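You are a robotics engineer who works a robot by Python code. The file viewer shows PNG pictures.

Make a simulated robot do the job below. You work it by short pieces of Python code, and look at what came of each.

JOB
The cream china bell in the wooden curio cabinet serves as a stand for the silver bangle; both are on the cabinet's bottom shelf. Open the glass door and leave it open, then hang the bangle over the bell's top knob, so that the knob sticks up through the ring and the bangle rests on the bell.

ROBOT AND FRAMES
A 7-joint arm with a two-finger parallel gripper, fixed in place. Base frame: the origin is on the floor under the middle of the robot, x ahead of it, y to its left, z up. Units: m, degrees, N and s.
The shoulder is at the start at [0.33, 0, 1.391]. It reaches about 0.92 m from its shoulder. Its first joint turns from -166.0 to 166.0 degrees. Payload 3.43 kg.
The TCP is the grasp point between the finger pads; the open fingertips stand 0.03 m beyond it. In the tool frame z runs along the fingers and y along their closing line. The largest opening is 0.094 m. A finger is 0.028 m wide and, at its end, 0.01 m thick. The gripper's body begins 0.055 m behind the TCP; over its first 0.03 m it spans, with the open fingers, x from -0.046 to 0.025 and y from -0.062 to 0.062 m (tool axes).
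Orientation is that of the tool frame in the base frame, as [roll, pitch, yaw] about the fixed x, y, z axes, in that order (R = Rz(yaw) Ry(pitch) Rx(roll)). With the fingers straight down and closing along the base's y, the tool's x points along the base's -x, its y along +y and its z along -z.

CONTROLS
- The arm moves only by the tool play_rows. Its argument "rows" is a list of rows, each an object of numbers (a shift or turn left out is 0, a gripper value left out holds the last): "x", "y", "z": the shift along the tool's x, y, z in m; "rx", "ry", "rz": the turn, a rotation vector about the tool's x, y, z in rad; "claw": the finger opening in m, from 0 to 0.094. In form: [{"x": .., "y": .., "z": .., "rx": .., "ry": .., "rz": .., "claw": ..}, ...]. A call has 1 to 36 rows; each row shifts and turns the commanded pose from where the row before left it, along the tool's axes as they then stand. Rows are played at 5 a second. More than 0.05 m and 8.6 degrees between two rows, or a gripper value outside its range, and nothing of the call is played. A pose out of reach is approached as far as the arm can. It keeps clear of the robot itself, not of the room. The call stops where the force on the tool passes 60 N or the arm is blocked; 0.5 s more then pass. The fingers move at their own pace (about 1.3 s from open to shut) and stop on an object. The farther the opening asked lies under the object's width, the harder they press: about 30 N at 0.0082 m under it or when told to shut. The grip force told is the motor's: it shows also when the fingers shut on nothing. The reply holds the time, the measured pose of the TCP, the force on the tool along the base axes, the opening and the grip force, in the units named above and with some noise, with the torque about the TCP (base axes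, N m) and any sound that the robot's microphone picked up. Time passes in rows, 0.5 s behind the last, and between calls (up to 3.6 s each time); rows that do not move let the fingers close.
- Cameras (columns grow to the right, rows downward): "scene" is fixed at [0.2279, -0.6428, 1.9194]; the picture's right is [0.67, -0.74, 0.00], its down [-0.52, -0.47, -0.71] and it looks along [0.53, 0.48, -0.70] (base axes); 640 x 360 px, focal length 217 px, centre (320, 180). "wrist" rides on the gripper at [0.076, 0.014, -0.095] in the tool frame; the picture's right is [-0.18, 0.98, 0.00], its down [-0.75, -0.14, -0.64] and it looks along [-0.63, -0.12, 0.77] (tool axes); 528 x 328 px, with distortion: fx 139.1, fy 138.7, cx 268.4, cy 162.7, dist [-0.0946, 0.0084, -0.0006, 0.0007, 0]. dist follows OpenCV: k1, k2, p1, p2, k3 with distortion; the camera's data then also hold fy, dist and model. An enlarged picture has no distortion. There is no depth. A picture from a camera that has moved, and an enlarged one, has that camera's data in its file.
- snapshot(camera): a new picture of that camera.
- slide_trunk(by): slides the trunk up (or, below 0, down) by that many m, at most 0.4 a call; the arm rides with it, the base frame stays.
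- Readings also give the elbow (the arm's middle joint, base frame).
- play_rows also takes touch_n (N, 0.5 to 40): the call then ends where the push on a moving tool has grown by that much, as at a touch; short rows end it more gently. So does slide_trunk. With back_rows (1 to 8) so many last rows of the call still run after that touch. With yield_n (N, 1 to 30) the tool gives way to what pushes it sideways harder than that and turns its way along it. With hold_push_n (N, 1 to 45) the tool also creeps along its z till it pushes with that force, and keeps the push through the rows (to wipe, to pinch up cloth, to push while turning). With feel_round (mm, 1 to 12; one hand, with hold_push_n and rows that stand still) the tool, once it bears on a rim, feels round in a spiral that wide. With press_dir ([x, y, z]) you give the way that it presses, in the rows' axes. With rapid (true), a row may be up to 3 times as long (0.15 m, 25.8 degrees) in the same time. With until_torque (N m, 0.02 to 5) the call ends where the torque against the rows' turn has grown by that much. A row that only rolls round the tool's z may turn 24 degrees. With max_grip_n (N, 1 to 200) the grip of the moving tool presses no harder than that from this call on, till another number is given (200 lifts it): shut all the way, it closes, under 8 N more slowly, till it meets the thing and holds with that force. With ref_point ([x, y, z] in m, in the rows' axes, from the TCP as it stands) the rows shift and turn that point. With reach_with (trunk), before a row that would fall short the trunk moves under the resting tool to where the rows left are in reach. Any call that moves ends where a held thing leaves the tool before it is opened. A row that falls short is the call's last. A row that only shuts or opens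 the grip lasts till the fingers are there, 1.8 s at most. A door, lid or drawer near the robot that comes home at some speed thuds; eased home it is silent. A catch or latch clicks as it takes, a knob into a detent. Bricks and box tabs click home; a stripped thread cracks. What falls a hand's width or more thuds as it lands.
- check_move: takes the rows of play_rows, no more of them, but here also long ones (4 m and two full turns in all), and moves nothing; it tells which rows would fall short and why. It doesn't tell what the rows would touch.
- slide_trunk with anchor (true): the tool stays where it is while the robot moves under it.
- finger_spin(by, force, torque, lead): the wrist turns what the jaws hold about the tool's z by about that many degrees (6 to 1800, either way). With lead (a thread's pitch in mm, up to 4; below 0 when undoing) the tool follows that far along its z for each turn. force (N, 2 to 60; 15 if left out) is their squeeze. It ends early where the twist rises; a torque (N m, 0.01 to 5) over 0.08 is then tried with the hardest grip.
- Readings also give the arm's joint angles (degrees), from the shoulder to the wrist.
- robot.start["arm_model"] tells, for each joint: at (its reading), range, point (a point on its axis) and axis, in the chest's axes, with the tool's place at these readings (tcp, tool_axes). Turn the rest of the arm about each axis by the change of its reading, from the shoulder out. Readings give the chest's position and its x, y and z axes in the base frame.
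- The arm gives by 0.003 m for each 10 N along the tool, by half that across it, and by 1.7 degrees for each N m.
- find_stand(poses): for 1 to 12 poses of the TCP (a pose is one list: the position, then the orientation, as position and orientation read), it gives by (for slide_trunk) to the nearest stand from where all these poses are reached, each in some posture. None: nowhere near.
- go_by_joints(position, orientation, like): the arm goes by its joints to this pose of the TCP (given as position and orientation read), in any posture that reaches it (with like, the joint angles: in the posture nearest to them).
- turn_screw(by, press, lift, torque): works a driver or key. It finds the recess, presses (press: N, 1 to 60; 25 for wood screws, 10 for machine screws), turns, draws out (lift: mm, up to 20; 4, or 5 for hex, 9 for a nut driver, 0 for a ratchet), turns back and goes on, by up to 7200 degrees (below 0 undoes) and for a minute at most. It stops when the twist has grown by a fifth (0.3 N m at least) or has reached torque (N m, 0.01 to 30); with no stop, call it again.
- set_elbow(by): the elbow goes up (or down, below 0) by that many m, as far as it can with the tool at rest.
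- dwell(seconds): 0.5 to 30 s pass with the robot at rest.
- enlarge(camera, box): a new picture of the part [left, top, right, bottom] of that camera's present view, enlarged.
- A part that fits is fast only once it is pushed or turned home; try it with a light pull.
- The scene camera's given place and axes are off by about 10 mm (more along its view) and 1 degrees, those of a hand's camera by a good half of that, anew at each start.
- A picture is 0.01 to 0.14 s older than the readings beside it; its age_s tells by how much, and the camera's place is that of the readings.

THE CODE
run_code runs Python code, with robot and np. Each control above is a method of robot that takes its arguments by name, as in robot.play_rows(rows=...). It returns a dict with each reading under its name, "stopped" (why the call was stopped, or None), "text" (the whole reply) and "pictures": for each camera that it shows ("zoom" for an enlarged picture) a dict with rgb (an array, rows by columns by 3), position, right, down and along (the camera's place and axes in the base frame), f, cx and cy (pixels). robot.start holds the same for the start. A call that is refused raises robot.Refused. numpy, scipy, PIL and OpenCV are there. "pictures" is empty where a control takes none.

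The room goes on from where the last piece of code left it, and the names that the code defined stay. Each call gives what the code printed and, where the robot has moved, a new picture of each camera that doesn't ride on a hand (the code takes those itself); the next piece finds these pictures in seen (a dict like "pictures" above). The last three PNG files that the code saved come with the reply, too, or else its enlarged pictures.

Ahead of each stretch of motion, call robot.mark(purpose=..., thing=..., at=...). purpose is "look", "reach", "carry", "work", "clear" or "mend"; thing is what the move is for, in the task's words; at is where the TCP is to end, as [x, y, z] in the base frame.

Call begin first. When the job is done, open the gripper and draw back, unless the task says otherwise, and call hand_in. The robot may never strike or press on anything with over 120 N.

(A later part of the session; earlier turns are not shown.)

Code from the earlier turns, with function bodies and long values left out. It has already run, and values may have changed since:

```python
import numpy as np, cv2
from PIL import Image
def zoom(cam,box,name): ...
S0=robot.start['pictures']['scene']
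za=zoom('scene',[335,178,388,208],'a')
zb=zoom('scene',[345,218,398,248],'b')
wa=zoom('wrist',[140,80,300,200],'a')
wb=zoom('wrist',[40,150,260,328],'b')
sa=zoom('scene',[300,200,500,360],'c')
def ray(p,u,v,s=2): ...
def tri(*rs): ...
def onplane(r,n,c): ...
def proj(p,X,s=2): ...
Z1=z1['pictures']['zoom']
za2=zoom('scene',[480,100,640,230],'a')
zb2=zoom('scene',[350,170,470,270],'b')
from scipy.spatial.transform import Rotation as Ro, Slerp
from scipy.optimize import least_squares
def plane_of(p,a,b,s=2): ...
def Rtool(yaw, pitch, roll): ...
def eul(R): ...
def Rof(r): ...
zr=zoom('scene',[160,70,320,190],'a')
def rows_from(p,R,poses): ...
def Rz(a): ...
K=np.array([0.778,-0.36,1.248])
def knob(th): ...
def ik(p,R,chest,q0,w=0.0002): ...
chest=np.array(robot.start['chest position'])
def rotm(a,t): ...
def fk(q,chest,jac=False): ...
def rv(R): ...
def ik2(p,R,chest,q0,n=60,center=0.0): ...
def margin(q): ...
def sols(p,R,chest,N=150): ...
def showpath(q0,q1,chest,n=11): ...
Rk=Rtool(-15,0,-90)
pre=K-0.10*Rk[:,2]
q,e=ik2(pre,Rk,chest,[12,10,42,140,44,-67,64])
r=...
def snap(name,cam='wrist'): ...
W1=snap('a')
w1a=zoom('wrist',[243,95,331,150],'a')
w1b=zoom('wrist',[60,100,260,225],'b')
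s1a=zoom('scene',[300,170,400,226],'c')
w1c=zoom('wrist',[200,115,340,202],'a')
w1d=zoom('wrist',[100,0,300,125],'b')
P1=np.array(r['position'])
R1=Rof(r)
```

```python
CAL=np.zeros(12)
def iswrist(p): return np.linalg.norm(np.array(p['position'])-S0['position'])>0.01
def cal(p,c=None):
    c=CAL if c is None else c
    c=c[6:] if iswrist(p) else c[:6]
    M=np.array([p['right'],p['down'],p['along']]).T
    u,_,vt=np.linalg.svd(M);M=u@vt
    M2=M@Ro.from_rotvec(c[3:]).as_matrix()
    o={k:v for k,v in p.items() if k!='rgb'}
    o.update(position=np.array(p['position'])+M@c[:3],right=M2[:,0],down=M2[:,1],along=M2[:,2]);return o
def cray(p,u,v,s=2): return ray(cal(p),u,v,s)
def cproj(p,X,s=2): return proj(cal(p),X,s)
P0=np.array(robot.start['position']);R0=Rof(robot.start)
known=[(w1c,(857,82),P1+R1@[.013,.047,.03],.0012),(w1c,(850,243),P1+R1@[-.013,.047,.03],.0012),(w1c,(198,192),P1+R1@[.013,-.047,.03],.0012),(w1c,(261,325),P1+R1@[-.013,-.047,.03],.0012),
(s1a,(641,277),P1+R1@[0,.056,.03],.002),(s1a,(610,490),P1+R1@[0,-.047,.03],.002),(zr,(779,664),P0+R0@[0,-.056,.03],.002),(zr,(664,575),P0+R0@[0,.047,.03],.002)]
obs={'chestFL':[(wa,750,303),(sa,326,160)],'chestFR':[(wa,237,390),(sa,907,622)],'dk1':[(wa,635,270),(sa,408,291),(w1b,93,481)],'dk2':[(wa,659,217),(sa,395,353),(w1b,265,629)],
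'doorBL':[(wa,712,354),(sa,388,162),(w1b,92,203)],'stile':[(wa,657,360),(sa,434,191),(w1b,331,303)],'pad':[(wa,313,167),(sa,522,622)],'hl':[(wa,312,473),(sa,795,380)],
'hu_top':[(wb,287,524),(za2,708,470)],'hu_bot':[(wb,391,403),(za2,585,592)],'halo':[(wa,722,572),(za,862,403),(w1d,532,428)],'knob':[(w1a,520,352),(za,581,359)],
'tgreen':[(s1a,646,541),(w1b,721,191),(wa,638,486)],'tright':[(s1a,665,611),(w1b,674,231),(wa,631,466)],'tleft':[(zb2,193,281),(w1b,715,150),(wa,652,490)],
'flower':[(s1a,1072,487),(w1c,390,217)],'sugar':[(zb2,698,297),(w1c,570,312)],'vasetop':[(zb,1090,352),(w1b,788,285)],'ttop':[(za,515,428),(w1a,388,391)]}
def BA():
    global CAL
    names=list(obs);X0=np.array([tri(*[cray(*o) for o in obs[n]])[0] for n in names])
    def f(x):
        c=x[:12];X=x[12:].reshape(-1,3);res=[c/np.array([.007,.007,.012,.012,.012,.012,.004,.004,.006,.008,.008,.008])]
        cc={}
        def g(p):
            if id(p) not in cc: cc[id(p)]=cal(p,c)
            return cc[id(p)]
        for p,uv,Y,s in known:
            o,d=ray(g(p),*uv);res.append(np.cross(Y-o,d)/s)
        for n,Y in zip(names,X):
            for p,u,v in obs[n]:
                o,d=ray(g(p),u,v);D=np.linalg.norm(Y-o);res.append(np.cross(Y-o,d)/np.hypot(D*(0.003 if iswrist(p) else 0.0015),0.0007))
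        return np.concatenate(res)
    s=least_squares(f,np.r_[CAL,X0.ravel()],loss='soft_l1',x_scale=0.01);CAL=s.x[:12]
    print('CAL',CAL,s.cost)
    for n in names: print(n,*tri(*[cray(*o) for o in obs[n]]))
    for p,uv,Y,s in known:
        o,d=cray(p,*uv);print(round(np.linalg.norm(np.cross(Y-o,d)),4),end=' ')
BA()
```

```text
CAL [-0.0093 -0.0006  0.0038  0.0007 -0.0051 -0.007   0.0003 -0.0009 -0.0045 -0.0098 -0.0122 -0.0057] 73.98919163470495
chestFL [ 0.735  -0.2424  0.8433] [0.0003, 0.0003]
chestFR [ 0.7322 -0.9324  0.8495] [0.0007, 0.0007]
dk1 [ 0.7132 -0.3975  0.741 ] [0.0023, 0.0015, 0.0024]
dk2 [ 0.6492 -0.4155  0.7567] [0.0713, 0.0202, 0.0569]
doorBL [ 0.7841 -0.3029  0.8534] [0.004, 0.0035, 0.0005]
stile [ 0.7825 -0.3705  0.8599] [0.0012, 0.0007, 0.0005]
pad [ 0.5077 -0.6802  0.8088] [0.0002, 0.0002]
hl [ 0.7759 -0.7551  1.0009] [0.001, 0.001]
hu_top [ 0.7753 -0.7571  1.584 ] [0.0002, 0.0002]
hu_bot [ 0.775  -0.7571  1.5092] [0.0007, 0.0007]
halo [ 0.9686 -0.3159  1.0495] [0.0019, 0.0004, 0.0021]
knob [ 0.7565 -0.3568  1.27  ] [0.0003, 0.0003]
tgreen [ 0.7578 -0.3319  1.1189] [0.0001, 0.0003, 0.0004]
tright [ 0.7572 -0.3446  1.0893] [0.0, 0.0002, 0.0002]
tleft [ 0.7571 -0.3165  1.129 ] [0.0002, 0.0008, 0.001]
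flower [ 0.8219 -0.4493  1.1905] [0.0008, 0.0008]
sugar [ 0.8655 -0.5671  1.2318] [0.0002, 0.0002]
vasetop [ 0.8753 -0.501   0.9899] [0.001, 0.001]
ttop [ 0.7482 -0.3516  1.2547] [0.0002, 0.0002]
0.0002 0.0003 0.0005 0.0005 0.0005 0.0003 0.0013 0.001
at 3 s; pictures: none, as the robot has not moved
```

```python
obs['dk2']=obs['dk2'][:2];obs['doorBL']=obs['doorBL'][1:]
BA();print()
for n_,p,u,v,s in [('stem base',za,660,288,2),('stile L',za,372,300,2),('stile R',za,755,290,2),('doorBR',sa,768,446,2),('doorTL',Z1,278,26,1),('doorTR',za2,1043,270,2)]:
    print(n_,onplane(cray(p,u,v,s),[1,0,0],0.783))
def cplane(p,a,b): return plane_of(cal(p),a,b)
n,c=cplane(zb2,(308,250),(870,612))
print('shelf1',onplane(cray(wa,272,595),n,c),onplane(cray(w1c,182,145),n,c),onplane(cray(w1c,445,572),n,c))
print('chest back R',onplane(cray(sa,1006,363),[0,0,1],0.846))
for X in (1.06,1.1): print('wall corner',onplane(cray(sa,1280,185),[1,0,0],X))
K=tri(*[cray(*o) for o in obs['knob']])[0];H=np.array([0.778,-0.757,0])
print('knob dia',355/2/w1a['f']*((K-cal(w1a)['position'])@cal(w1a)['along']))
cp,cR=P1,R1
for y0,y1 in ((-15,-7.5),(-20,-20),(-25,-25)):
    poses=[]
    for th in range(0,81,5):
        R=Rtool(y0+(y1-y0)*th/75,0,-90);poses.append((knob(th)-0.012*R[:,2],R))
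    rr=robot.check_move(rows=rows_from(cp,cR,poses));print(y0,y1,rr['text'])
    q=np.array(r['joint angles'])
    for (p,R),th in zip(poses,range(0,81,5)):
        q,e=ik2(p,R,chest,q,center=0.1)
        if th%10==0: print('  ',th,q.round(),round(e,3),fk(q,chest)[2][3].round(2))
```

```text
CAL [-0.0084  0.0001  0.0032  0.0016 -0.0061 -0.0064 -0.0002 -0.0008 -0.0051 -0.0103 -0.0099 -0.0045] 7.082150651617404
chestFL [ 0.7358 -0.2412  0.8421] [0.0, 0.0]
chestFR [ 0.7334 -0.9325  0.8467] [0.0009, 0.0009]
dk1 [ 0.7137 -0.3968  0.7404] [0.0015, 0.001, 0.0014]
dk2 [ 0.712  -0.3989  0.5561] [0.0008, 0.0008]
doorBL [ 0.7828 -0.3028  0.852 ] [0.0018, 0.0018]
stile [ 0.7828 -0.3699  0.8597] [0.0012, 0.0004, 0.001]
pad [ 0.5083 -0.6798  0.8065] [0.0, 0.0]
hl [ 0.7769 -0.755   0.9991] [0.0008, 0.0008]
hu_top [ 0.7757 -0.7578  1.5833] [0.0001, 0.0001]
hu_bot [ 0.7754 -0.7577  1.5084] [0.0006, 0.0006]
halo [ 0.9689 -0.3154  1.0496] [0.0013, 0.0003, 0.0015]
knob [ 0.7565 -0.3568  1.27  ] [0.0003, 0.0003]
tgreen [ 0.758  -0.3316  1.1187] [0.0002, 0.0006, 0.0008]
tright [ 0.7574 -0.3443  1.0892] [0.0002, 0.0005, 0.0006]
tleft [ 0.7574 -0.3162  1.1288] [0.0002, 0.001, 0.0011]
flower [ 0.8217 -0.4493  1.1906] [0.0007, 0.0007]
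sugar [ 0.8651 -0.5671  1.2322] [0.0001, 0.0001]
vasetop [ 0.8748 -0.5007  0.9907] [0.0008, 0.0008]
ttop [ 0.7482 -0.3516  1.2547] [0.0002, 0.0002]
0.0003 0.0004 0.0008 0.0006 0.0005 0.0002 0.0012 0.0013 
stem base [ 0.783  -0.3552  1.2647]
stile L [ 0.783  -0.2995  1.2205]
stile R [ 0.783  -0.3723  1.2768]
doorBR [ 0.783  -0.779   0.8577]
doorTL [ 0.783  -0.3059  1.6884]
doorTR [ 0.783  -0.7841  1.6876]
shelf1 [ 0.81   -0.7283  1.1494] [ 0.8139 -0.4025  1.1463] [ 0.813  -0.699   1.1457]
chest back R [ 1.0394 -0.933   0.846 ]
wall corner [ 1.06   -0.9525  1.212 ]
wall corner [ 1.1    -0.9677  1.1783]
knob dia 0.042099066740248846
-15 -7.5 would fall short: row 5, 6, 7, 8, 9, 10, 11, 12, 17 (row 5: the arm would meet the robot's body; short by 0.018 m and 0.0 degrees; another posture of the arm reaches the last pose; with reach_with the robot looks for a place from which the rows are in reach)
   0 [  17.  117.  126.  122.  -23. -105.  -45.] 0.0 [ 0.65 -0.13  1.54]
   10 [  26.  116.  126.  125.  -31. -115.  -49.] 0.0 [ 0.62 -0.18  1.54]
   20 [  44.  121.  136.  121.  -48. -115.  -61.] 0.0 [ 0.55 -0.25  1.56]
   30 [  57.  121.  139.  115.  -59. -115.  -63.] 0.0 [ 0.49 -0.29  1.56]
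   40 [  67.  120.  141.  105.  -65. -115.  -59.] 0.0 [ 0.44 -0.32  1.55]
   50 [  75.  116.  142.   91.  -66. -115.  -52.] 0.0 [ 0.4  -0.34  1.53]
   60 [  81.  111.  141.   75.  -63. -115.  -42.] 0.0 [ 0.36 -0.36  1.5 ]
   70 [  86.  102.  134.   53.  -52. -114.  -27.] 0.0 [ 0.33 -0.37  1.44]
   80 [  96.   81.   57.   18.   34. -105.    1.] 0.0 [ 0.26 -0.36  1.35]
-20 -20 would fall short: row 5, 6, 7, 8, 9, 10, 11, 12 (row 5: the arm would meet the robot's body; short by 0.009 m and 0.0 degrees; another posture of the arm reaches the last pose; with reach_with the robot looks for a place from which the rows are in reach)
   0 [  14.  117.  126.  125.  -18. -102.  -45.] 0.0 [ 0.65 -0.11  1.54]
   10 [  17.  112.  119.  130.  -20. -115.  -40.] 0.001 [ 0.66 -0.14  1.51]
   20 [  40.  121.  133.  127.  -40. -115.  -59.] 0.0 [ 0.57 -0.24  1.56]
   30 [  54.  121.  137.  121.  -51. -115.  -63.] 0.0 [ 0.5  -0.28  1.56]
   40 [  64.  120.  137.  112.  -56. -115.  -59.] 0.0 [ 0.46 -0.31  1.55]
   50 [  70.  117.  136.  101.  -56. -115.  -52.] 0.0 [ 0.42 -0.33  1.53]
   60 [  75.  112.  133.   86.  -52. -115.  -43.] 0.0 [ 0.4  -0.35  1.5 ]
   70 [  80.  105.  130.   69.  -45. -111.  -31.] 0.0 [ 0.37 -0.36  1.47]
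   80 [  86.   97.  123.   45.  -34. -104.  -18.] 0.0 [ 0.32 -0.37  1.41]
-25 -25 would fall short: row 6, 7, 8, 9, 10, 11, 12 (row 6: the arm would meet the robot's body; short by 0.03 m and 0.0 degrees; another posture of the arm reaches the last pose; with reach_with the robot looks for a place from which the rows are in reach)
   0 [ 11. 118. 126. 127. -13. -99. -45.] 0.0 [ 0.66 -0.1   1.54]
   10 [  11.  109.  115.  134.  -11. -113.  -34.] 0.0 [ 0.67 -0.1   1.49]
   20 [  36.  120.  131.  131.  -33. -115.  -56.] 0.001 [ 0.58 -0.22  1.55]
   30 [  52.  121.  136.  125.  -45. -115.  -62.] 0.0 [ 0.51 -0.28  1.56]
   40 [  61.  120.  136.  116.  -51. -115.  -59.] 0.0 [ 0.47 -0.31  1.55]
   50 [  67.  117.  134.  105.  -51. -115.  -52.] 0.0 [ 0.44 -0.33  1.53]
   60 [  72.  112.  131.   92.  -48. -114.  -43.] 0.0 [ 0.41 -0.35  1.51]
   70 [  77.  106.  128.   75.  -41. -110.  -32.] 0.0 [ 0.38 -0.36  1.47]
   80 [  82.   98.  122.   54.  -32. -103.  -20.] 0.0 [ 0.35 -0.37  1.43]
at 3 s; pictures: scene
```

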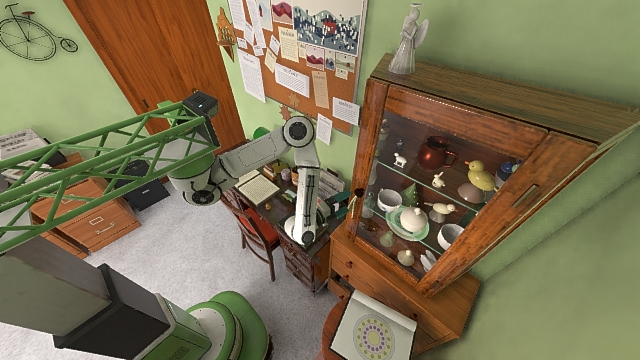

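```python
def arcposes(yawf,dz=0,pitch=0,ths=range(0,76,5),back=0.012):
    out=[]
    for th in ths:
        R=Rtool(yawf(th),pitch,-90);out.append((knob(th)-back*R[:,2]+[0,0,dz],R))
    return out
tests={'-15,dz':(lambda t:-15,-0.024,0),
'mid-30':(lambda t:np.interp(t,[0,20,55,75],[-20,-30,-30,-10]),0,0),
'mid-40':(lambda t:np.interp(t,[0,20,45,75],[-25,-40,-40,-10]),0,0),
'mid-30,dz':(lambda t:np.interp(t,[0,20,55,75],[-20,-30,-30,-10]),-0.024,0),
'-15 dz-.1':(lambda t:-15,-0.1,0),
'-15 dz+.1':(lambda t:-15,0.1,0),
'-15 dz+.25':(lambda t:-15,0.25,0),
'-15 p15':(lambda t:-15,0,15),'-15 p-15':(lambda t:-15,0,-15)}
for n_,(f,dz,pi) in tests.items():
    print(n_,robot.check_move(rows=rows_from(cp,cR,arcposes(f,dz,pi)))['text'])
def selfmotion(p,R,q,sgn,n=40):
    q,e=ik2(p,R,chest,q);prev=None;out=[]
    for i in range(n):
        J=fk(q,chest,True)[3];v=np.linalg.svd(J)[2][-1]
        if prev is None: v*=np.sign(v[1])*sgn
        else: v*=np.sign(v@prev)
        prev=v;q,e=ik2(p,R,chest,q+v*8);out.append((q,e))
    return out
p,R=arcposes(lambda t:-15)[0]
for q,e in selfmotion(p,R,np.array(r['joint angles']),-1)[::3]: print(q.round(),round(e,4),fk(q,chest)[2][3].round(2))
```

```text
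-15,dz every row is in reach
mid-30 would fall short: row 6, 7, 8, 9, 10, 11 (row 6: the arm would meet the robot's body; short by 0.009 m and 0.0 degrees; another posture of the arm reaches the last pose; with reach_with the robot looks for a place from which the rows are in reach)
mid-40 every row is in reach
mid-30,dz every row is in reach
-15 dz-.1 every row is in reach
-15 dz+.1 would fall short: row 1, 4, 5, 6, 7, 8, 9, 10, 11, 12, 13, 14, 15, 16 (row 1: the arm would meet the robot's body; short by 0.091 m and 0.0 degrees; another posture of the arm reaches the last pose; with reach_with the robot looks for a place from which the rows are in reach)
-15 dz+.25 would fall short: row 1, 4, 5, 6, 7, 8, 9, 10, 11, 12, 13, 14, 15, 16 (row 1: the arm would meet the robot's body; short by 0.241 m and 0.0 degrees; another posture of the arm reaches the last pose; with reach_with the robot looks for a place from which the rows are in reach)
-15 p15 every row is in reach
-15 p-15 would fall short: row 2, 3, 4, 5, 6, 7, 8, 9, 10, 11, 12, 13, 14, 15 (row 2: joint 3, 6 at its end (1 is at the shoulder); short by 0.035 m and 0.0 degrees; another posture of the arm reaches the last pose; with reach_with the robot looks for a place from which the rows are in reach)
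[  19.  119.  130.  121.  -25. -104.  -48.] 0.0 [ 0.64 -0.14  1.55]
[  10.  110.  118.  123.  -16. -108.  -35.] 0.0 [ 0.67 -0.09  1.5 ]
[   3.  100.  107.  125.   -6. -110.  -21.] 0.0 [ 0.7  -0.05  1.44]
[  -3.   88.   99.  127.    5. -110.   -6.] 0.0 [ 0.7  -0.02  1.37]
[  -7.   75.   92.  129.   15. -107.    8.] 0.0 [0.69 0.01 1.3 ]
[  -9.   61.   84.  131.   24. -101.   23.] 0.0 [0.66 0.02 1.22]
[-10.  47.  76. 132.  30. -92.  36.] 0.0 [0.61 0.01 1.14]
[ -6.  33.  66. 133.  35. -83.  48.] 0.0 [ 0.55 -0.01  1.09]
[  3.  23.  51. 133.  36. -74.  57.] 0.0 [ 0.49 -0.04  1.06]
[ 16.  17.  34. 133.  37. -68.  63.] 0.0 [ 0.46 -0.06  1.05]
[ 31.  14.  16. 133.  36. -65.  68.] 0.0 [ 0.43 -0.08  1.04]
[ 47.  13.  -1. 133.  36. -61.  71.] 0.0 [ 0.41 -0.09  1.04]
[ 63.  13. -19. 133.  35. -59.  75.] 0.0 [ 0.4  -0.1   1.04]
[ 78.  15. -36. 133.  34. -55.  78.] 0.0 [ 0.38 -0.12  1.04]
at 3 s; pictures: scene
```

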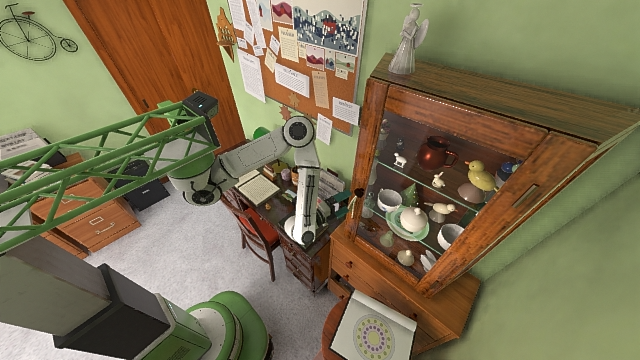

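```python
def smooth(t): return t*t*(3-2*t)
def seg(p0,R0,p1,R1,n,c0=None,c1=None,ease=True):
    sl=Slerp([0,1],Ro.from_matrix([R0,R1]));out=[]
    for t in np.linspace(0,1,n+1)[1:]:
        s=smooth(t) if ease else t
        out.append((p0+(p1-p0)*s,sl(s).as_matrix(),None if c1 is None else c0+(c1-c0)*s))
    return out
def play(poses,**kw):
    global cp,cR,r
    r=robot.play_rows(rows=rows_from(cp,cR,poses),**kw);print(r['text'])
    if r['stopped'] or 'yield_n' in kw: cp,cR=np.array(r['position']),Rof(r)
    else: cp,cR=np.array(poses[-1][0]),poses[-1][1]
    return r
G=K-0.016*Rk[:,2];print(G)
robot.mark(purpose='reach',thing='knob of the glass door',at=[float(v) for v in G])
poses=seg(cp,cR,G,Rk,6,0.094,0.066)
poses=[(np.array([p[0],p[1],cp[2]+(G[2]-cp[2])*smooth(min(1,(i+1)/4))]),R,c) for i,(p,R,c) in enumerate(poses)]
play(poses)
w2=zoom('wrist',[200,115,340,202],'a')
s2=zoom('scene',[310,170,390,215],'b')
```

```text
[ 0.741  -0.3526  1.27  ]
t: 4.9
position: [0.7182, -0.3462, 1.2669]
orientation: [94.3, -0.8, 75.4]
wrist_force: [-48.5, 18.4, -5.8]
wrist_torque: [0.71, 2.16, 0.74]
finger_gap: 0.0669
finger_force: 4.7
joint angles: [12.5, 113.0, 118.3, 125.4, -24.2, -108.1, -38.9]
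elbow: [0.6624, -0.1061, 1.5211]
joints allow a turn about the tool's z of: [40.0, -230.0]
trunk travel left (down, up): [-0.586, 0.024]
chest position: [0.3271, 0.0014, 1.3926]
chest axes: [[1.0, -0.0002, 0.0014], [0.0002, 1.0, -0.0006], [-0.0014, 0.0006, 1.0]]
at 5 s; pictures: scene, a.png, b.png
```

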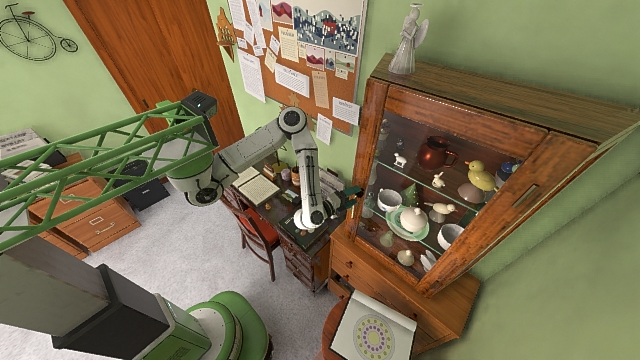

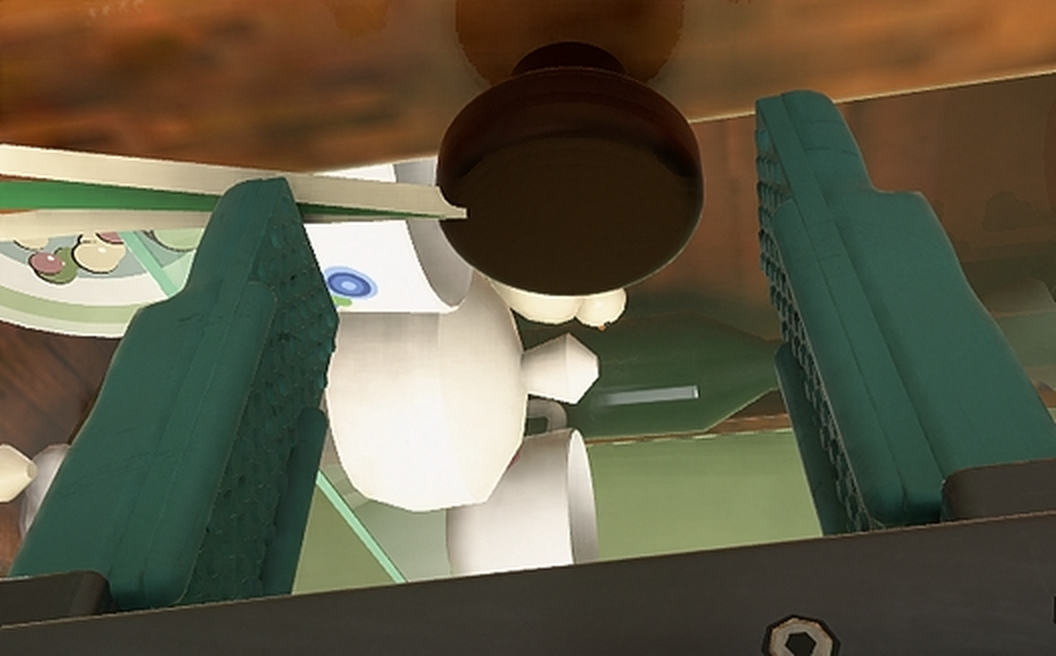

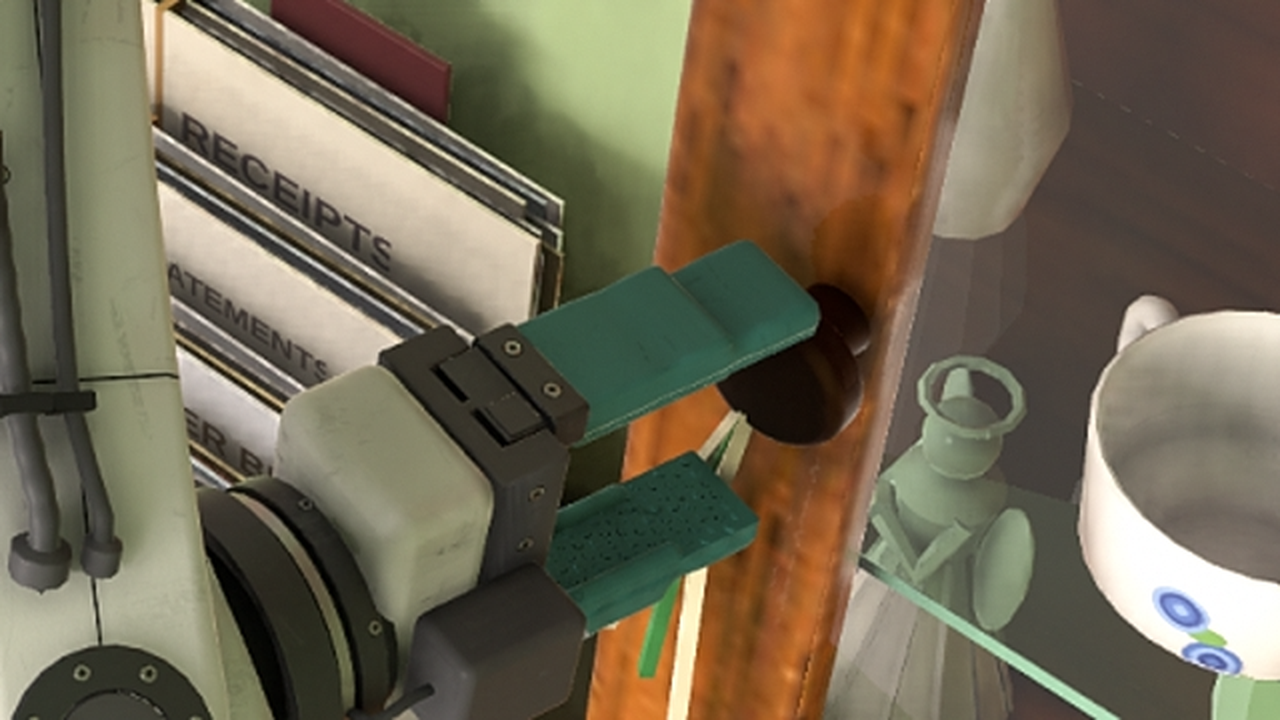

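```python
def chk(poses,n_=''):
    print(n_,robot.check_move(rows=rows_from(cp,cR,poses))['text'])
B=K-0.055*Rk[:,2]
chk([(B,Rk)],'back')
chk([(B,Rk)]+[(B,Rtool(-15,0,ro)) for ro in range(-75,1,15)],'back+roll')
for pi in (0,15,30,45):
  for dl in (0,12):
    poses=[(B,Rk),(K-0.055*Rtool(-dl,pi,0)[:,2],Rtool(-dl,pi,0))]
    for th in range(0,36,5):
        R=Rtool(th-dl,pi,0);poses.append((knob(th)-0.016*R[:,2],R))
    chk(poses,'pitch %d dl %d'%(pi,dl))
for yaw in (-15,-22):
    R=Rtool(yaw,0,-90)
    for q,e in selfmotion(K-0.055*R[:,2],R,np.array(r['joint angles']),-1)[:33:3]: print(q.round(),round(e,4),fk(q,chest)[2][3].round(2))
```

```text
back every row is in reach
back+roll every row is in reach
pitch 0 dl 0 every row is in reach
pitch 0 dl 12 every row is in reach
pitch 15 dl 0 every row is in reach
pitch 15 dl 12 every row is in reach
pitch 30 dl 0 every row is in reach
pitch 30 dl 12 every row is in reach
pitch 45 dl 0 every row is in reach
pitch 45 dl 12 every row is in reach
[  14.  111.  119.  128.  -20. -115.  -40.] 0.0014 [ 0.66 -0.12  1.51]
[  14.  111.  118.  128.  -20. -115.  -39.] 0.0025 [ 0.67 -0.11  1.51]
[  14.  111.  118.  128.  -20. -115.  -39.] 0.0025 [ 0.67 -0.11  1.51]
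[  14.  111.  118.  128.  -20. -115.  -39.] 0.0025 [ 0.67 -0.11  1.51]
[  14.  111.  118.  128.  -20. -115.  -39.] 0.0025 [ 0.67 -0.11  1.51]
[  14.  111.  118.  128.  -20. -115.  -39.] 0.0025 [ 0.67 -0.11  1.51]
[  14.  111.  118.  128.  -20. -115.  -39.] 0.0025 [ 0.67 -0.11  1.51]
[  14.  111.  118.  128.  -20. -115.  -39.] 0.0025 [ 0.67 -0.11  1.51]
[  14.  111.  118.  128.  -20. -115.  -39.] 0.0025 [ 0.67 -0.11  1.51]
[  14.  111.  118.  128.  -20. -115.  -39.] 0.0025 [ 0.67 -0.11  1.51]
[  14.  111.  118.  128.  -20. -115.  -39.] 0.0025 [ 0.67 -0.11  1.51]
[   9.  112.  118.  133.  -13. -110.  -38.] 0.0 [ 0.67 -0.09  1.51]
[   1.  101.  109.  135.   -3. -111.  -23.] 0.0 [ 0.7  -0.04  1.45]
[  -6.   89.  101.  137.    6. -110.   -7.] 0.0 [ 0.7  -0.    1.38]
[ -11.   76.   94.  139.   15. -106.    8.] 0.0 [0.69 0.03 1.3 ]
[-14.  62.  88. 140.  22. -99.  23.] 0.0 [0.66 0.05 1.22]
[-17.  46.  82. 141.  27. -90.  37.] 0.0 [0.6  0.04 1.14]
[-16.  31.  74. 141.  29. -80.  50.] 0.0 [0.53 0.02 1.08]
[-11.  19.  62. 141.  29. -71.  62.] 0.0 [ 0.47 -0.01  1.04]
[  2.  12.  46. 141.  27. -66.  69.] 0.0 [ 0.43 -0.03  1.03]
[ 17.   9.  28. 141.  27. -63.  73.] 0.0 [ 0.41 -0.04  1.03]
[ 34.   7.  11. 141.  26. -61.  75.] 0.0 [ 0.4  -0.05  1.03]
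at 5 s; pictures: scene
```

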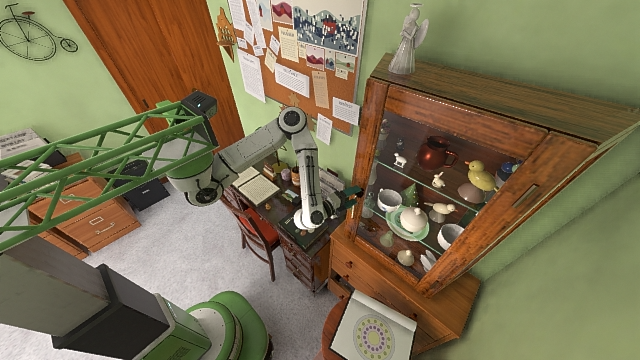

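```python
Rb=Rtool(-22,0,-90);B=K-0.055*Rb[:,2]
robot.mark(purpose='mend',thing='knob of the glass door',at=[float(v) for v in B])
play(seg(cp,cR,B,Rb,3))
cp,cR=np.array(r['position']),Rof(r);print(B)
chk([(B,Rtool(-22,0,ro)) for ro in range(-75,1,15)],'roll')
for pi in (0,20):
  for dl in (0,12):
    poses=[(K-0.055*Rtool(-dl,pi,0)[:,2],Rtool(-dl,pi,0))]
    for th in range(0,51,5):
        R=Rtool(th-dl,pi,0);poses.append((knob(th)-0.016*R[:,2],R))
    chk(poses,'pitch %d dl %d'%(pi,dl))
w3=zoom('wrist',[160,90,340,202],'a')
```

```text
t: 6.1
position: [0.7047, -0.3365, 1.2694]
orientation: [90.1, -0.1, 68.2]
wrist_force: [0.2, -0.7, -0.1]
wrist_torque: [0.04, 0.01, -0.01]
finger_gap: 0.0658
finger_force: 0.1
joint angles: [9.6, 112.2, 119.1, 133.1, -13.7, -110.6, -38.9]
elbow: [0.6696, -0.0879, 1.512]
joints allow a turn about the tool's z of: [40.0, -240.0]
trunk travel left (down, up): [-0.586, 0.024]
chest position: [0.3301, -0.0008, 1.3904]
chest axes: [[1.0, 0.0001, -0.0002], [-0.0001, 1.0, 0.0001], [0.0002, -0.0001, 1.0]]
[ 0.7055 -0.3362  1.27  ]
roll every row is in reach
pitch 0 dl 0 would fall short: row 12 (row 12: joint 5, 6 at its end (1 is at the shoulder); short by 0.011 m and 2.0 degrees; no clear posture reaches the last pose from here; it does with the tool turned by [0.0, 0.0, -15.0] degrees about the base axes; with reach_with the robot looks for a place from which the rows are in reach)
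pitch 0 dl 12 every row is in reach
pitch 20 dl 0 every row is in reach
pitch 20 dl 12 every row is in reach
at 6 s; pictures: scene, a.png
```

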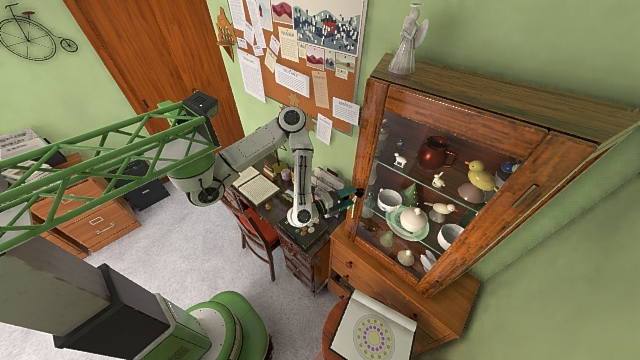

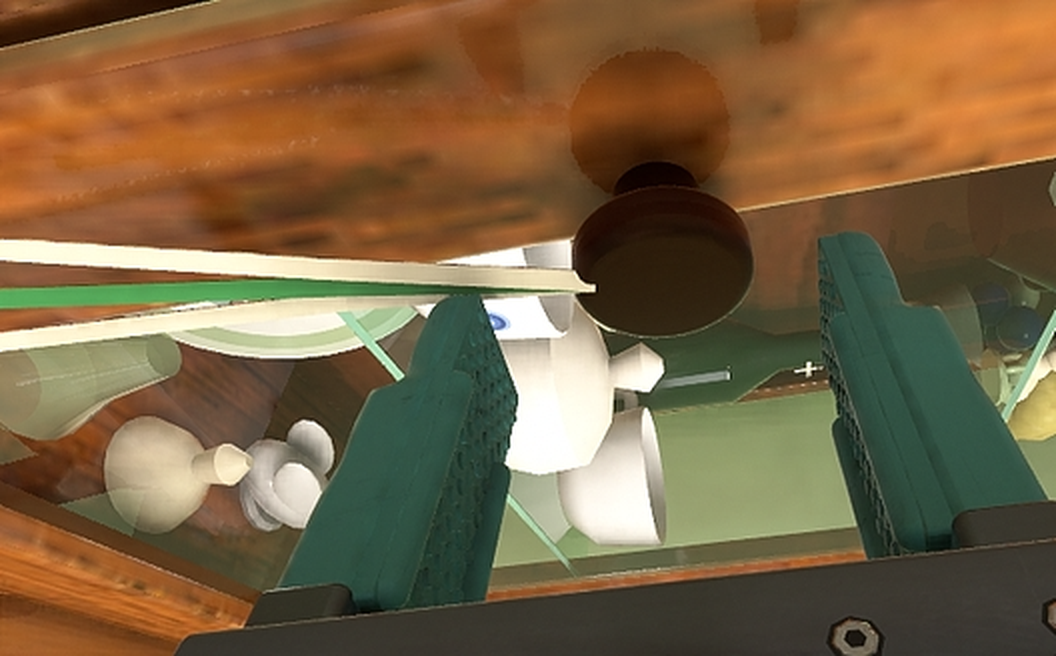

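```python
robot.mark(purpose='reach',thing='knob of the glass door',at=[0.741,-0.355,1.27])
r=robot.set_elbow(by=-0.47);print(r['text'])
cp,cR=np.array(r['position']),Rof(r)
```

```text
Traceback (most recent call last):
  File "code19", line 3, in <module>
    r=robot.set_elbow(by=-0.47);print(r['text'])
Refused: -0.47 is not a number from -0.4 to 0.4
at 6 s; pictures: none, as the robot has not moved
```

```python
r=robot.set_elbow(by=-0.4);print(r['text'])
cp,cR=np.array(r['position']),Rof(r)
```

```text
t: 9.0
position: [0.705, -0.3365, 1.2696]
orientation: [90.1, 0.0, 68.2]
wrist_force: [0.4, 0.3, -0.2]
wrist_torque: [-0.01, -0.02, -0.01]
finger_gap: 0.0658
finger_force: 0.1
joint angles: [-16.8, 42.2, 80.3, 141.0, 27.7, -87.8, 40.3]
elbow: [0.5827, 0.0377, 1.1206]
trunk travel left (down, up): [-0.586, 0.024]
chest position: [0.3299, -0.0007, 1.3906]
chest axes: [[1.0, 0.0, -0.0002], [0.0, 1.0, 0.0], [0.0002, 0.0, 1.0]]
at 9 s; pictures: scene
```

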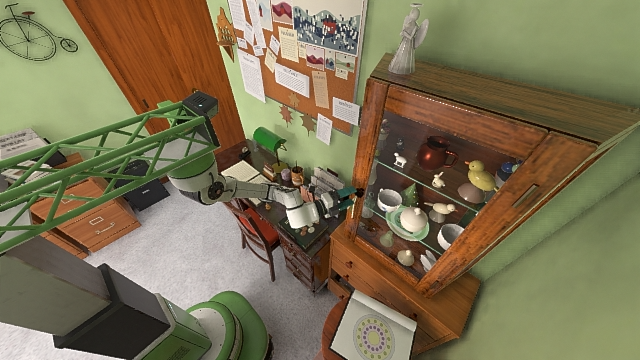

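```python
def approach():
    out=[];N=15
    for i in range(1,N+1):
        t=i/N
        a=np.interp(i,[0,1,12,13,15],[0,0.04,0.96,1,1])
        R=Rtool(-22*(1-a),0,-90*(1-a))
        b=0.055-(0.055-0.013)*smooth(np.clip((i-7)/8,0,1))
        out.append((K-b*R[:,2],R))
    return out
def door(th,v): return H+Rz(th)@np.array(v)
def pull(th1,n):
    out=[]
    for t in np.linspace(0,1,n+1)[1:]:
        th=th1*smooth(t);R=Rtool(th,0,0);out.append((knob(th)-0.013*R[:,2],R))
    return out
ap=approach()
print(max(np.degrees(np.linalg.norm([w['rx'],w['ry'],w['rz']])) for w in rows_from(cp,cR,ap)))
th1=40
ps=ap[2::3]+pull(th1,6)
R=Rtool(15,0,0);ps.append((knob(th1)-0.06*Rtool(th1,0,0)[:,2],R))
for th,yaw in ((40,-20),(55,-20),(70,-25),(80,-30),(92,-30)):
    R=Rtool(yaw,0,0);ps.append((door(th,[0.025,0.455,1.32])+0.047*R[:,1]-0.01*R[:,2],R))
chk(ps)
q=np.array(r['joint angles'])
for p,R in ps:
    q,e=ik2(p,R,chest,q,center=0.1);print(p,q.round(),round(e,3),fk(q,chest)[2][3].round(2))
```

```text
7.748584627208486
 every row is in reach
[ 0.704  -0.3403  1.27  ] [-12.  45.  81. 140.  32. -95.  57.] 0.0 [0.6  0.02 1.13]
[ 0.7026 -0.3454  1.27  ] [  -7.   47.   80.  137.   37. -102.   78.] 0.0 [ 0.61 -0.    1.14]
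[ 0.7083 -0.3514  1.27  ] [  -2.   46.   77.  134.   41. -107.  102.] 0.0 [ 0.61 -0.03  1.14]
[ 0.7302 -0.3564  1.27  ] [   2.   46.   73.  128.   44. -108.  125.] 0.0 [ 0.6  -0.05  1.14]
[ 0.7435 -0.3568  1.27  ] [   3.   43.   69.  126.   46. -104.  130.] 0.0 [ 0.59 -0.05  1.13]
[ 0.7228 -0.3591  1.27  ] [   9.   38.   65.  127.   54. -104.  135.] 0.0 [ 0.56 -0.07  1.11]
[ 0.672  -0.3695  1.27  ] [  24.   32.   56.  126.   71. -109.  141.] 0.0 [ 0.51 -0.12  1.09]
[ 0.6087 -0.3927  1.27  ] [  50.   30.   38.  118.   91. -113.  144.] 0.0 [ 0.45 -0.18  1.08]
[ 0.5501 -0.4262  1.27  ] [  77.   33.   15.  104.  107. -115.  142.] 0.0 [ 0.37 -0.23  1.1 ]
[ 0.5094 -0.4583  1.27  ] [  96.   41.   -8.   90.  119. -115.  135.] 0.0 [ 0.3  -0.27  1.13]
[ 0.4943 -0.4726  1.27  ] [ 104.   46.  -20.   82.  126. -114.  129.] 0.0 [ 0.27 -0.29  1.16]
[ 0.4583 -0.5028  1.27  ] [114.  39. -22.  96. 115. -97. 132.] 0.0 [ 0.24 -0.24  1.13]
[ 0.4792 -0.4331  1.32  ] [116.  19. -25. 140.  77. -76. 161.] 0.0 [ 0.27 -0.15  1.05]
[ 0.3942 -0.5163  1.32  ] [121.  30. -18. 121.  90. -80. 151.] 0.0 [ 0.23 -0.19  1.09]
[ 0.3301 -0.6163  1.32  ] [119.  42. -15.  99.  91. -78. 140.] 0.0 [ 0.2  -0.24  1.14]
[ 0.3021 -0.6891  1.32  ] [116.  50. -13.  82.  89. -75. 132.] 0.0 [ 0.2  -0.28  1.18]
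[ 0.2902 -0.7836  1.32  ] [108.  78.  -3.  24.  90. -77. 103.] 0.001 [ 0.22 -0.35  1.35]
at 9 s; pictures: scene
```

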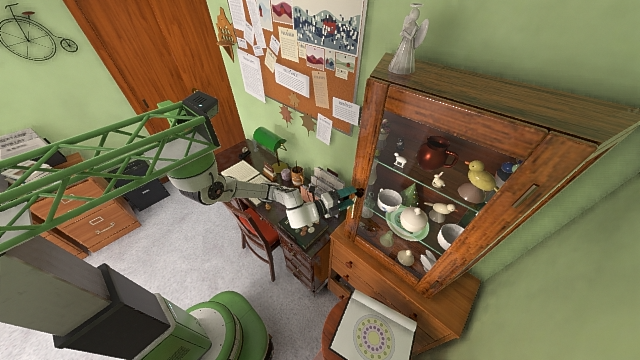

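```python
robot.mark(purpose='reach',thing='knob of the glass door',at=[float(v) for v in ap[-1][0]])
play(ap,touch_n=6)
w4=zoom('wrist',[200,115,340,202],'a')
s4=zoom('scene',[310,170,390,215],'b')
```

```text
t: 13.0
position: [0.7431, -0.3571, 1.2716]
orientation: [-162.1, -90.0, -18.2]
wrist_force: [0.0, -0.4, 0.0]
wrist_torque: [0.01, 0.03, 0.04]
finger_gap: 0.0658
finger_force: 0.0
joint angles: [4.2, 39.8, 66.2, 126.9, 48.1, -100.8, 132.8]
elbow: [0.5755, -0.0514, 1.1135]
joints allow a turn about the tool's z of: [50.0, -320.0]
trunk travel left (down, up): [-0.586, 0.024]
chest position: [0.3305, 0.0008, 1.3911]
chest axes: [[1.0, 0.0, -0.0002], [0.0, 1.0, 0.0], [0.0002, 0.0, 1.0]]
at 13 s; pictures: scene, a.png, b.png
```

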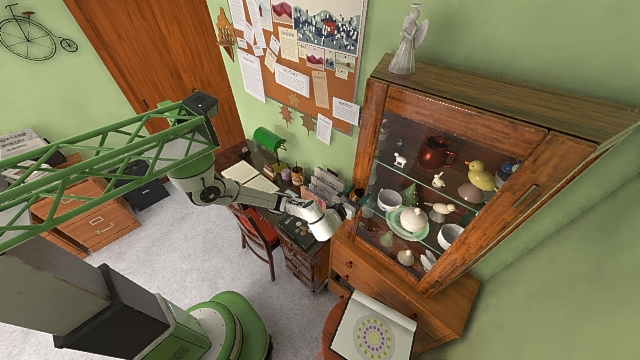

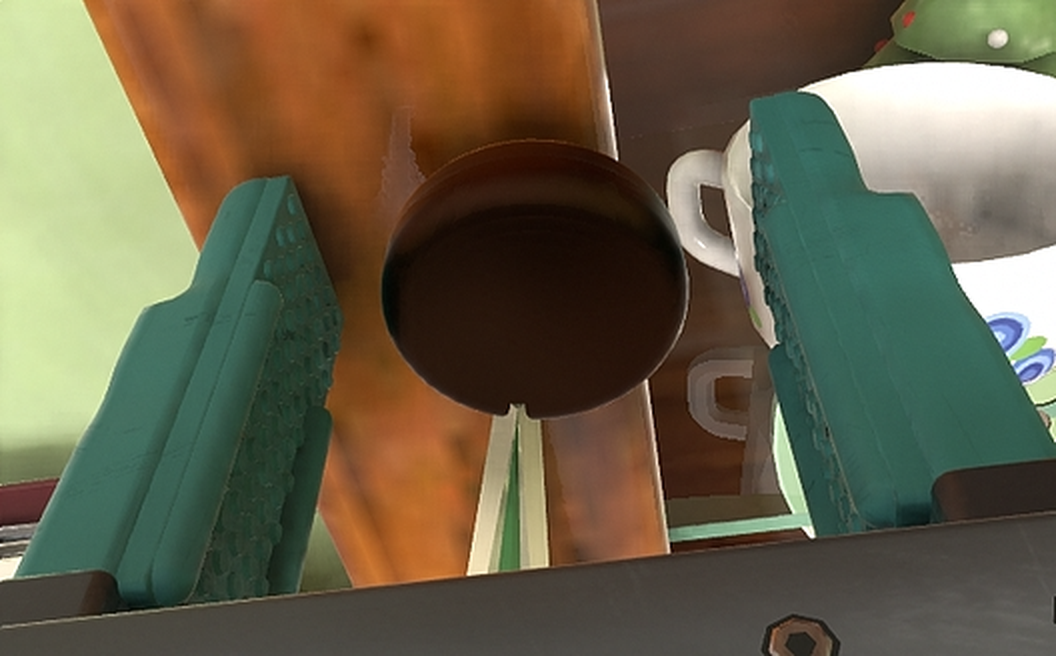

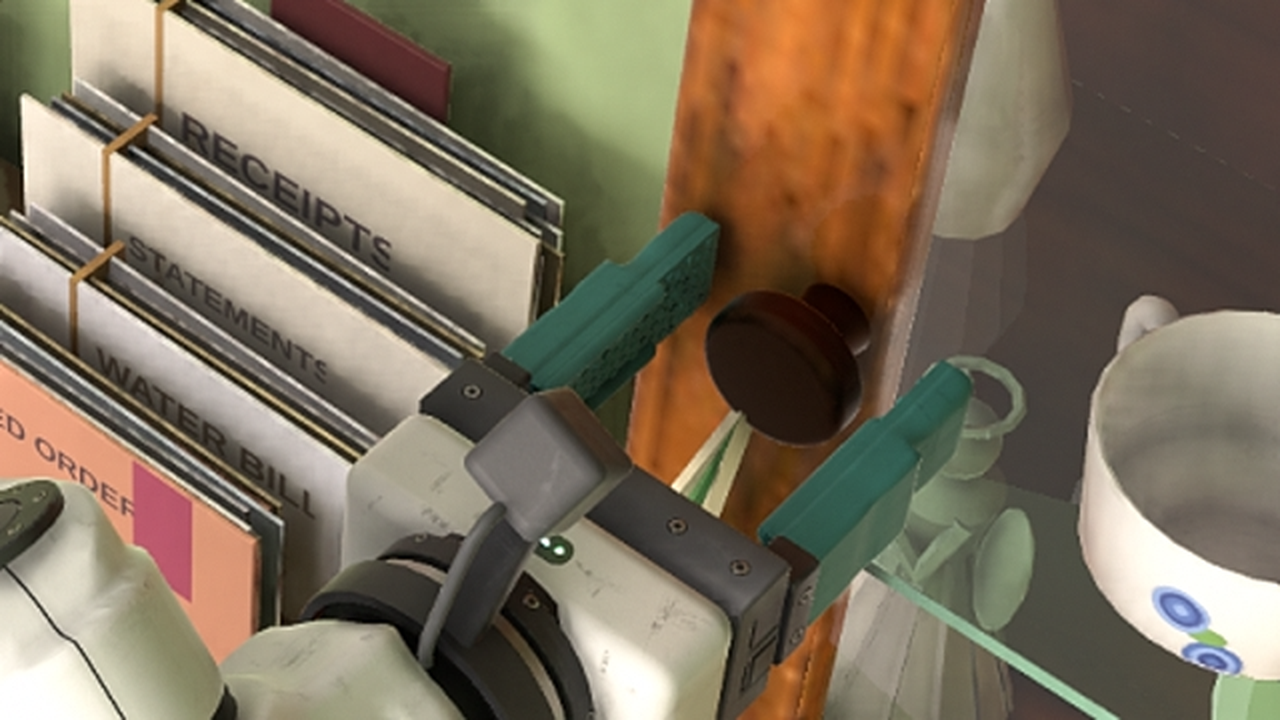

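```python
pl=pull(40,20)
robot.mark(purpose='work',thing='glass door',at=[float(v) for v in pl[-1][0]])
r=robot.play_rows(rows=[{'claw':0.032}]);print(r['text'])
if 0.035<r['finger_gap']<0.046:
    play(pl,yield_n=6);print(pl[-1][0],np.degrees(np.arctan2(cR[1,2],cR[0,2])))
W5=snap('a')
s5=zoom('scene',[280,120,600,360],'b')
```

```text
t: 14.0
position: [0.7428, -0.3576, 1.2713]
orientation: [-122.1, -89.9, -58.2]
wrist_force: [0.6, -3.2, -0.2]
mean force: [0.07, -0.65, 0.12]
wrist_torque: [0.0, -0.02, 0.0]
finger_gap: 0.0416
finger_force: 30.1
joint angles: [4.3, 39.8, 66.2, 126.9, 48.0, -100.9, 132.9]
elbow: [0.5755, -0.0514, 1.1135]
joints allow a turn about the tool's z of: [50.0, -320.0]
trunk travel left (down, up): [-0.586, 0.024]
chest position: [0.3305, 0.0005, 1.391]
chest axes: [[1.0, -0.0002, -0.0002], [0.0002, 1.0, 0.0001], [0.0002, -0.0001, 1.0]]
t: 18.3
position: [0.4909, -0.4675, 1.2702]
orientation: [-5.3, -89.8, -134.4]
wrist_force: [-4.5, 6.1, 3.1]
wrist_torque: [0.03, -0.02, 0.54]
finger_gap: 0.0416
finger_force: 30.2
joint angles: [100.7, 44.5, -13.1, 83.2, 123.9, -117.1, 131.9]
elbow: [0.2857, -0.2843, 1.1504]
joints allow a turn about the tool's z of: [70.0, -300.0]
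trunk travel left (down, up): [-0.586, 0.024]
chest position: [0.33, 0.001, 1.3912]
chest axes: [[1.0, 0.0001, 0.0001], [-0.0001, 1.0, -0.0001], [-0.0001, 0.0001, 1.0]]
[ 0.4943 -0.4726  1.27  ] 40.299967894271354
at 18 s; pictures: scene, a.png, b.png
```

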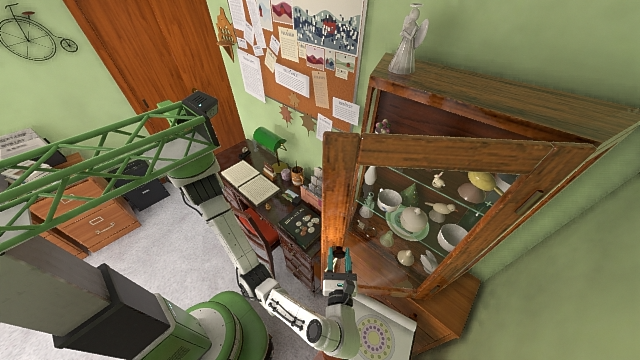

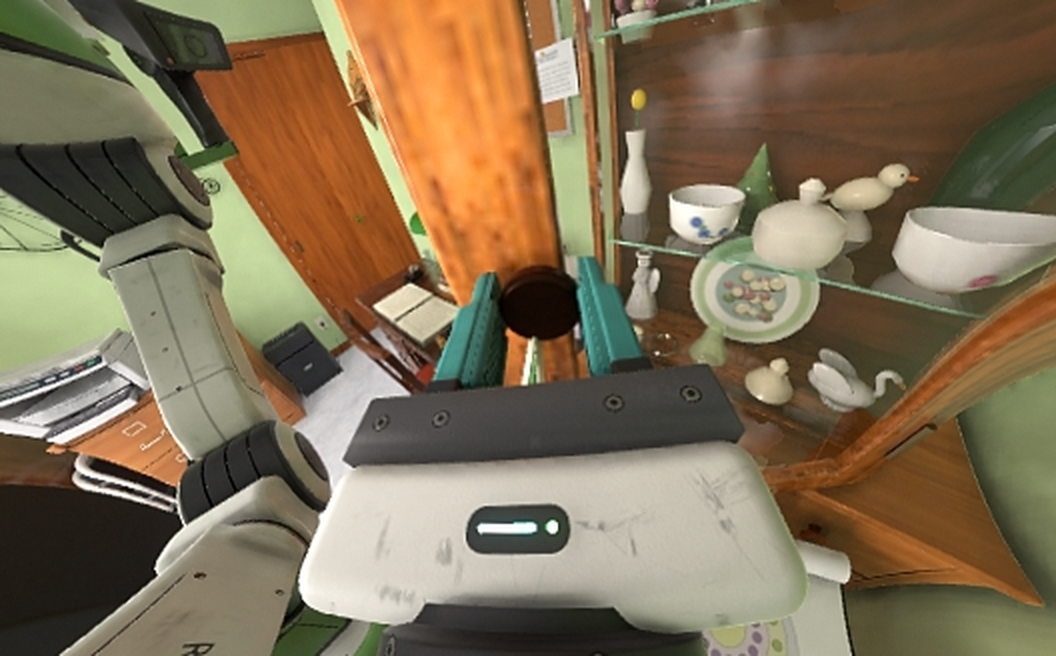

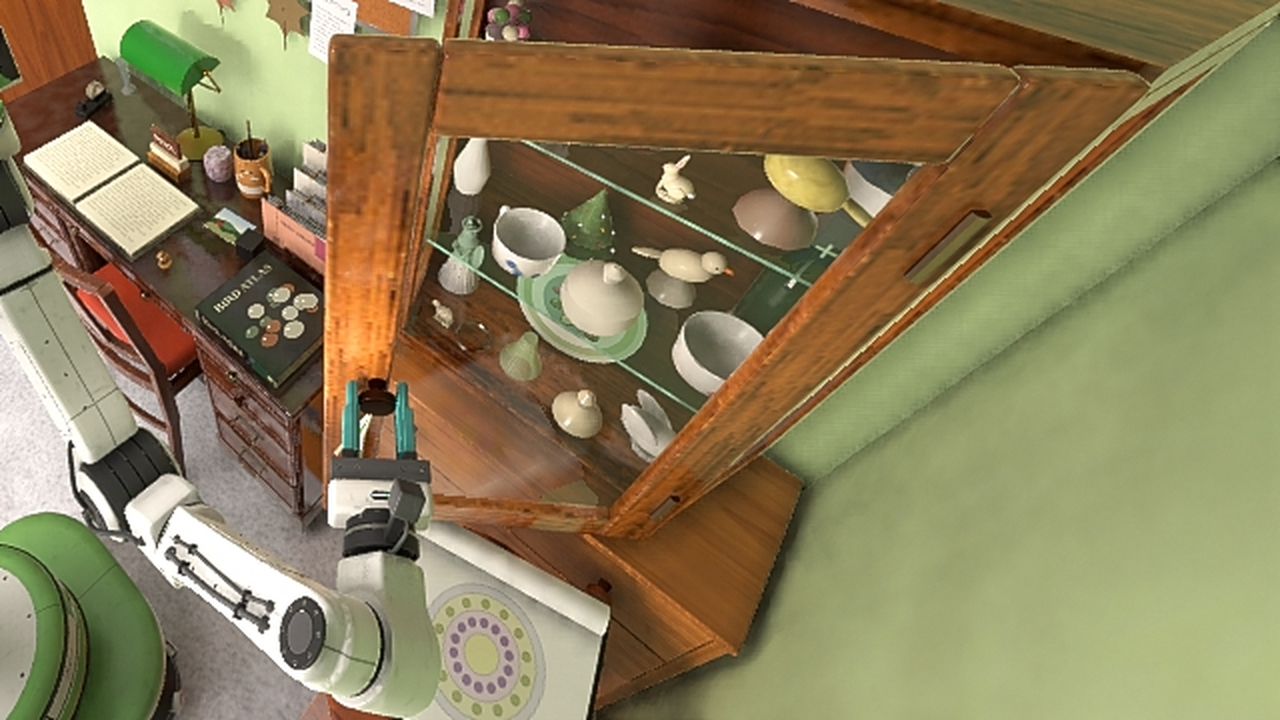

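```python
P5,R5=cp.copy(),cR.copy()
w5a=zoom('wrist',[305,140,425,215],'a')
s5a=zoom('scene',[315,120,375,154],'b')
s5b=zoom('scene',[340,210,420,270],'c')
a=onplane(cray(s5,332,42),[0,0,1],1.688);b=onplane(cray(s5,1147,88),[0,0,1],1.688);print(a,b,np.linalg.norm(a-b),np.degrees(np.arctan2(b[0]-a[0],a[1]-b[1])))
K0=np.array([0.7428,-0.3578]);K1=P5[:2]
for th in (39.5,40,40.5,41,42):
    M=Rz(th)[:2,:2];print(th,np.linalg.solve(np.eye(2)-M,K1-M@K0))
```

```text
[ 0.4911 -0.3992  1.688 ] [ 0.778  -0.7819  1.688 ] 0.4782707379092576 36.854131397539355
39.5 [ 0.7696 -0.7634]
40 [ 0.7675 -0.7587]
40.5 [ 0.7655 -0.7541]
41 [ 0.7636 -0.7495]
42 [ 0.7597 -0.7408]
at 18 s; pictures: a.png, b.png, c.png
```

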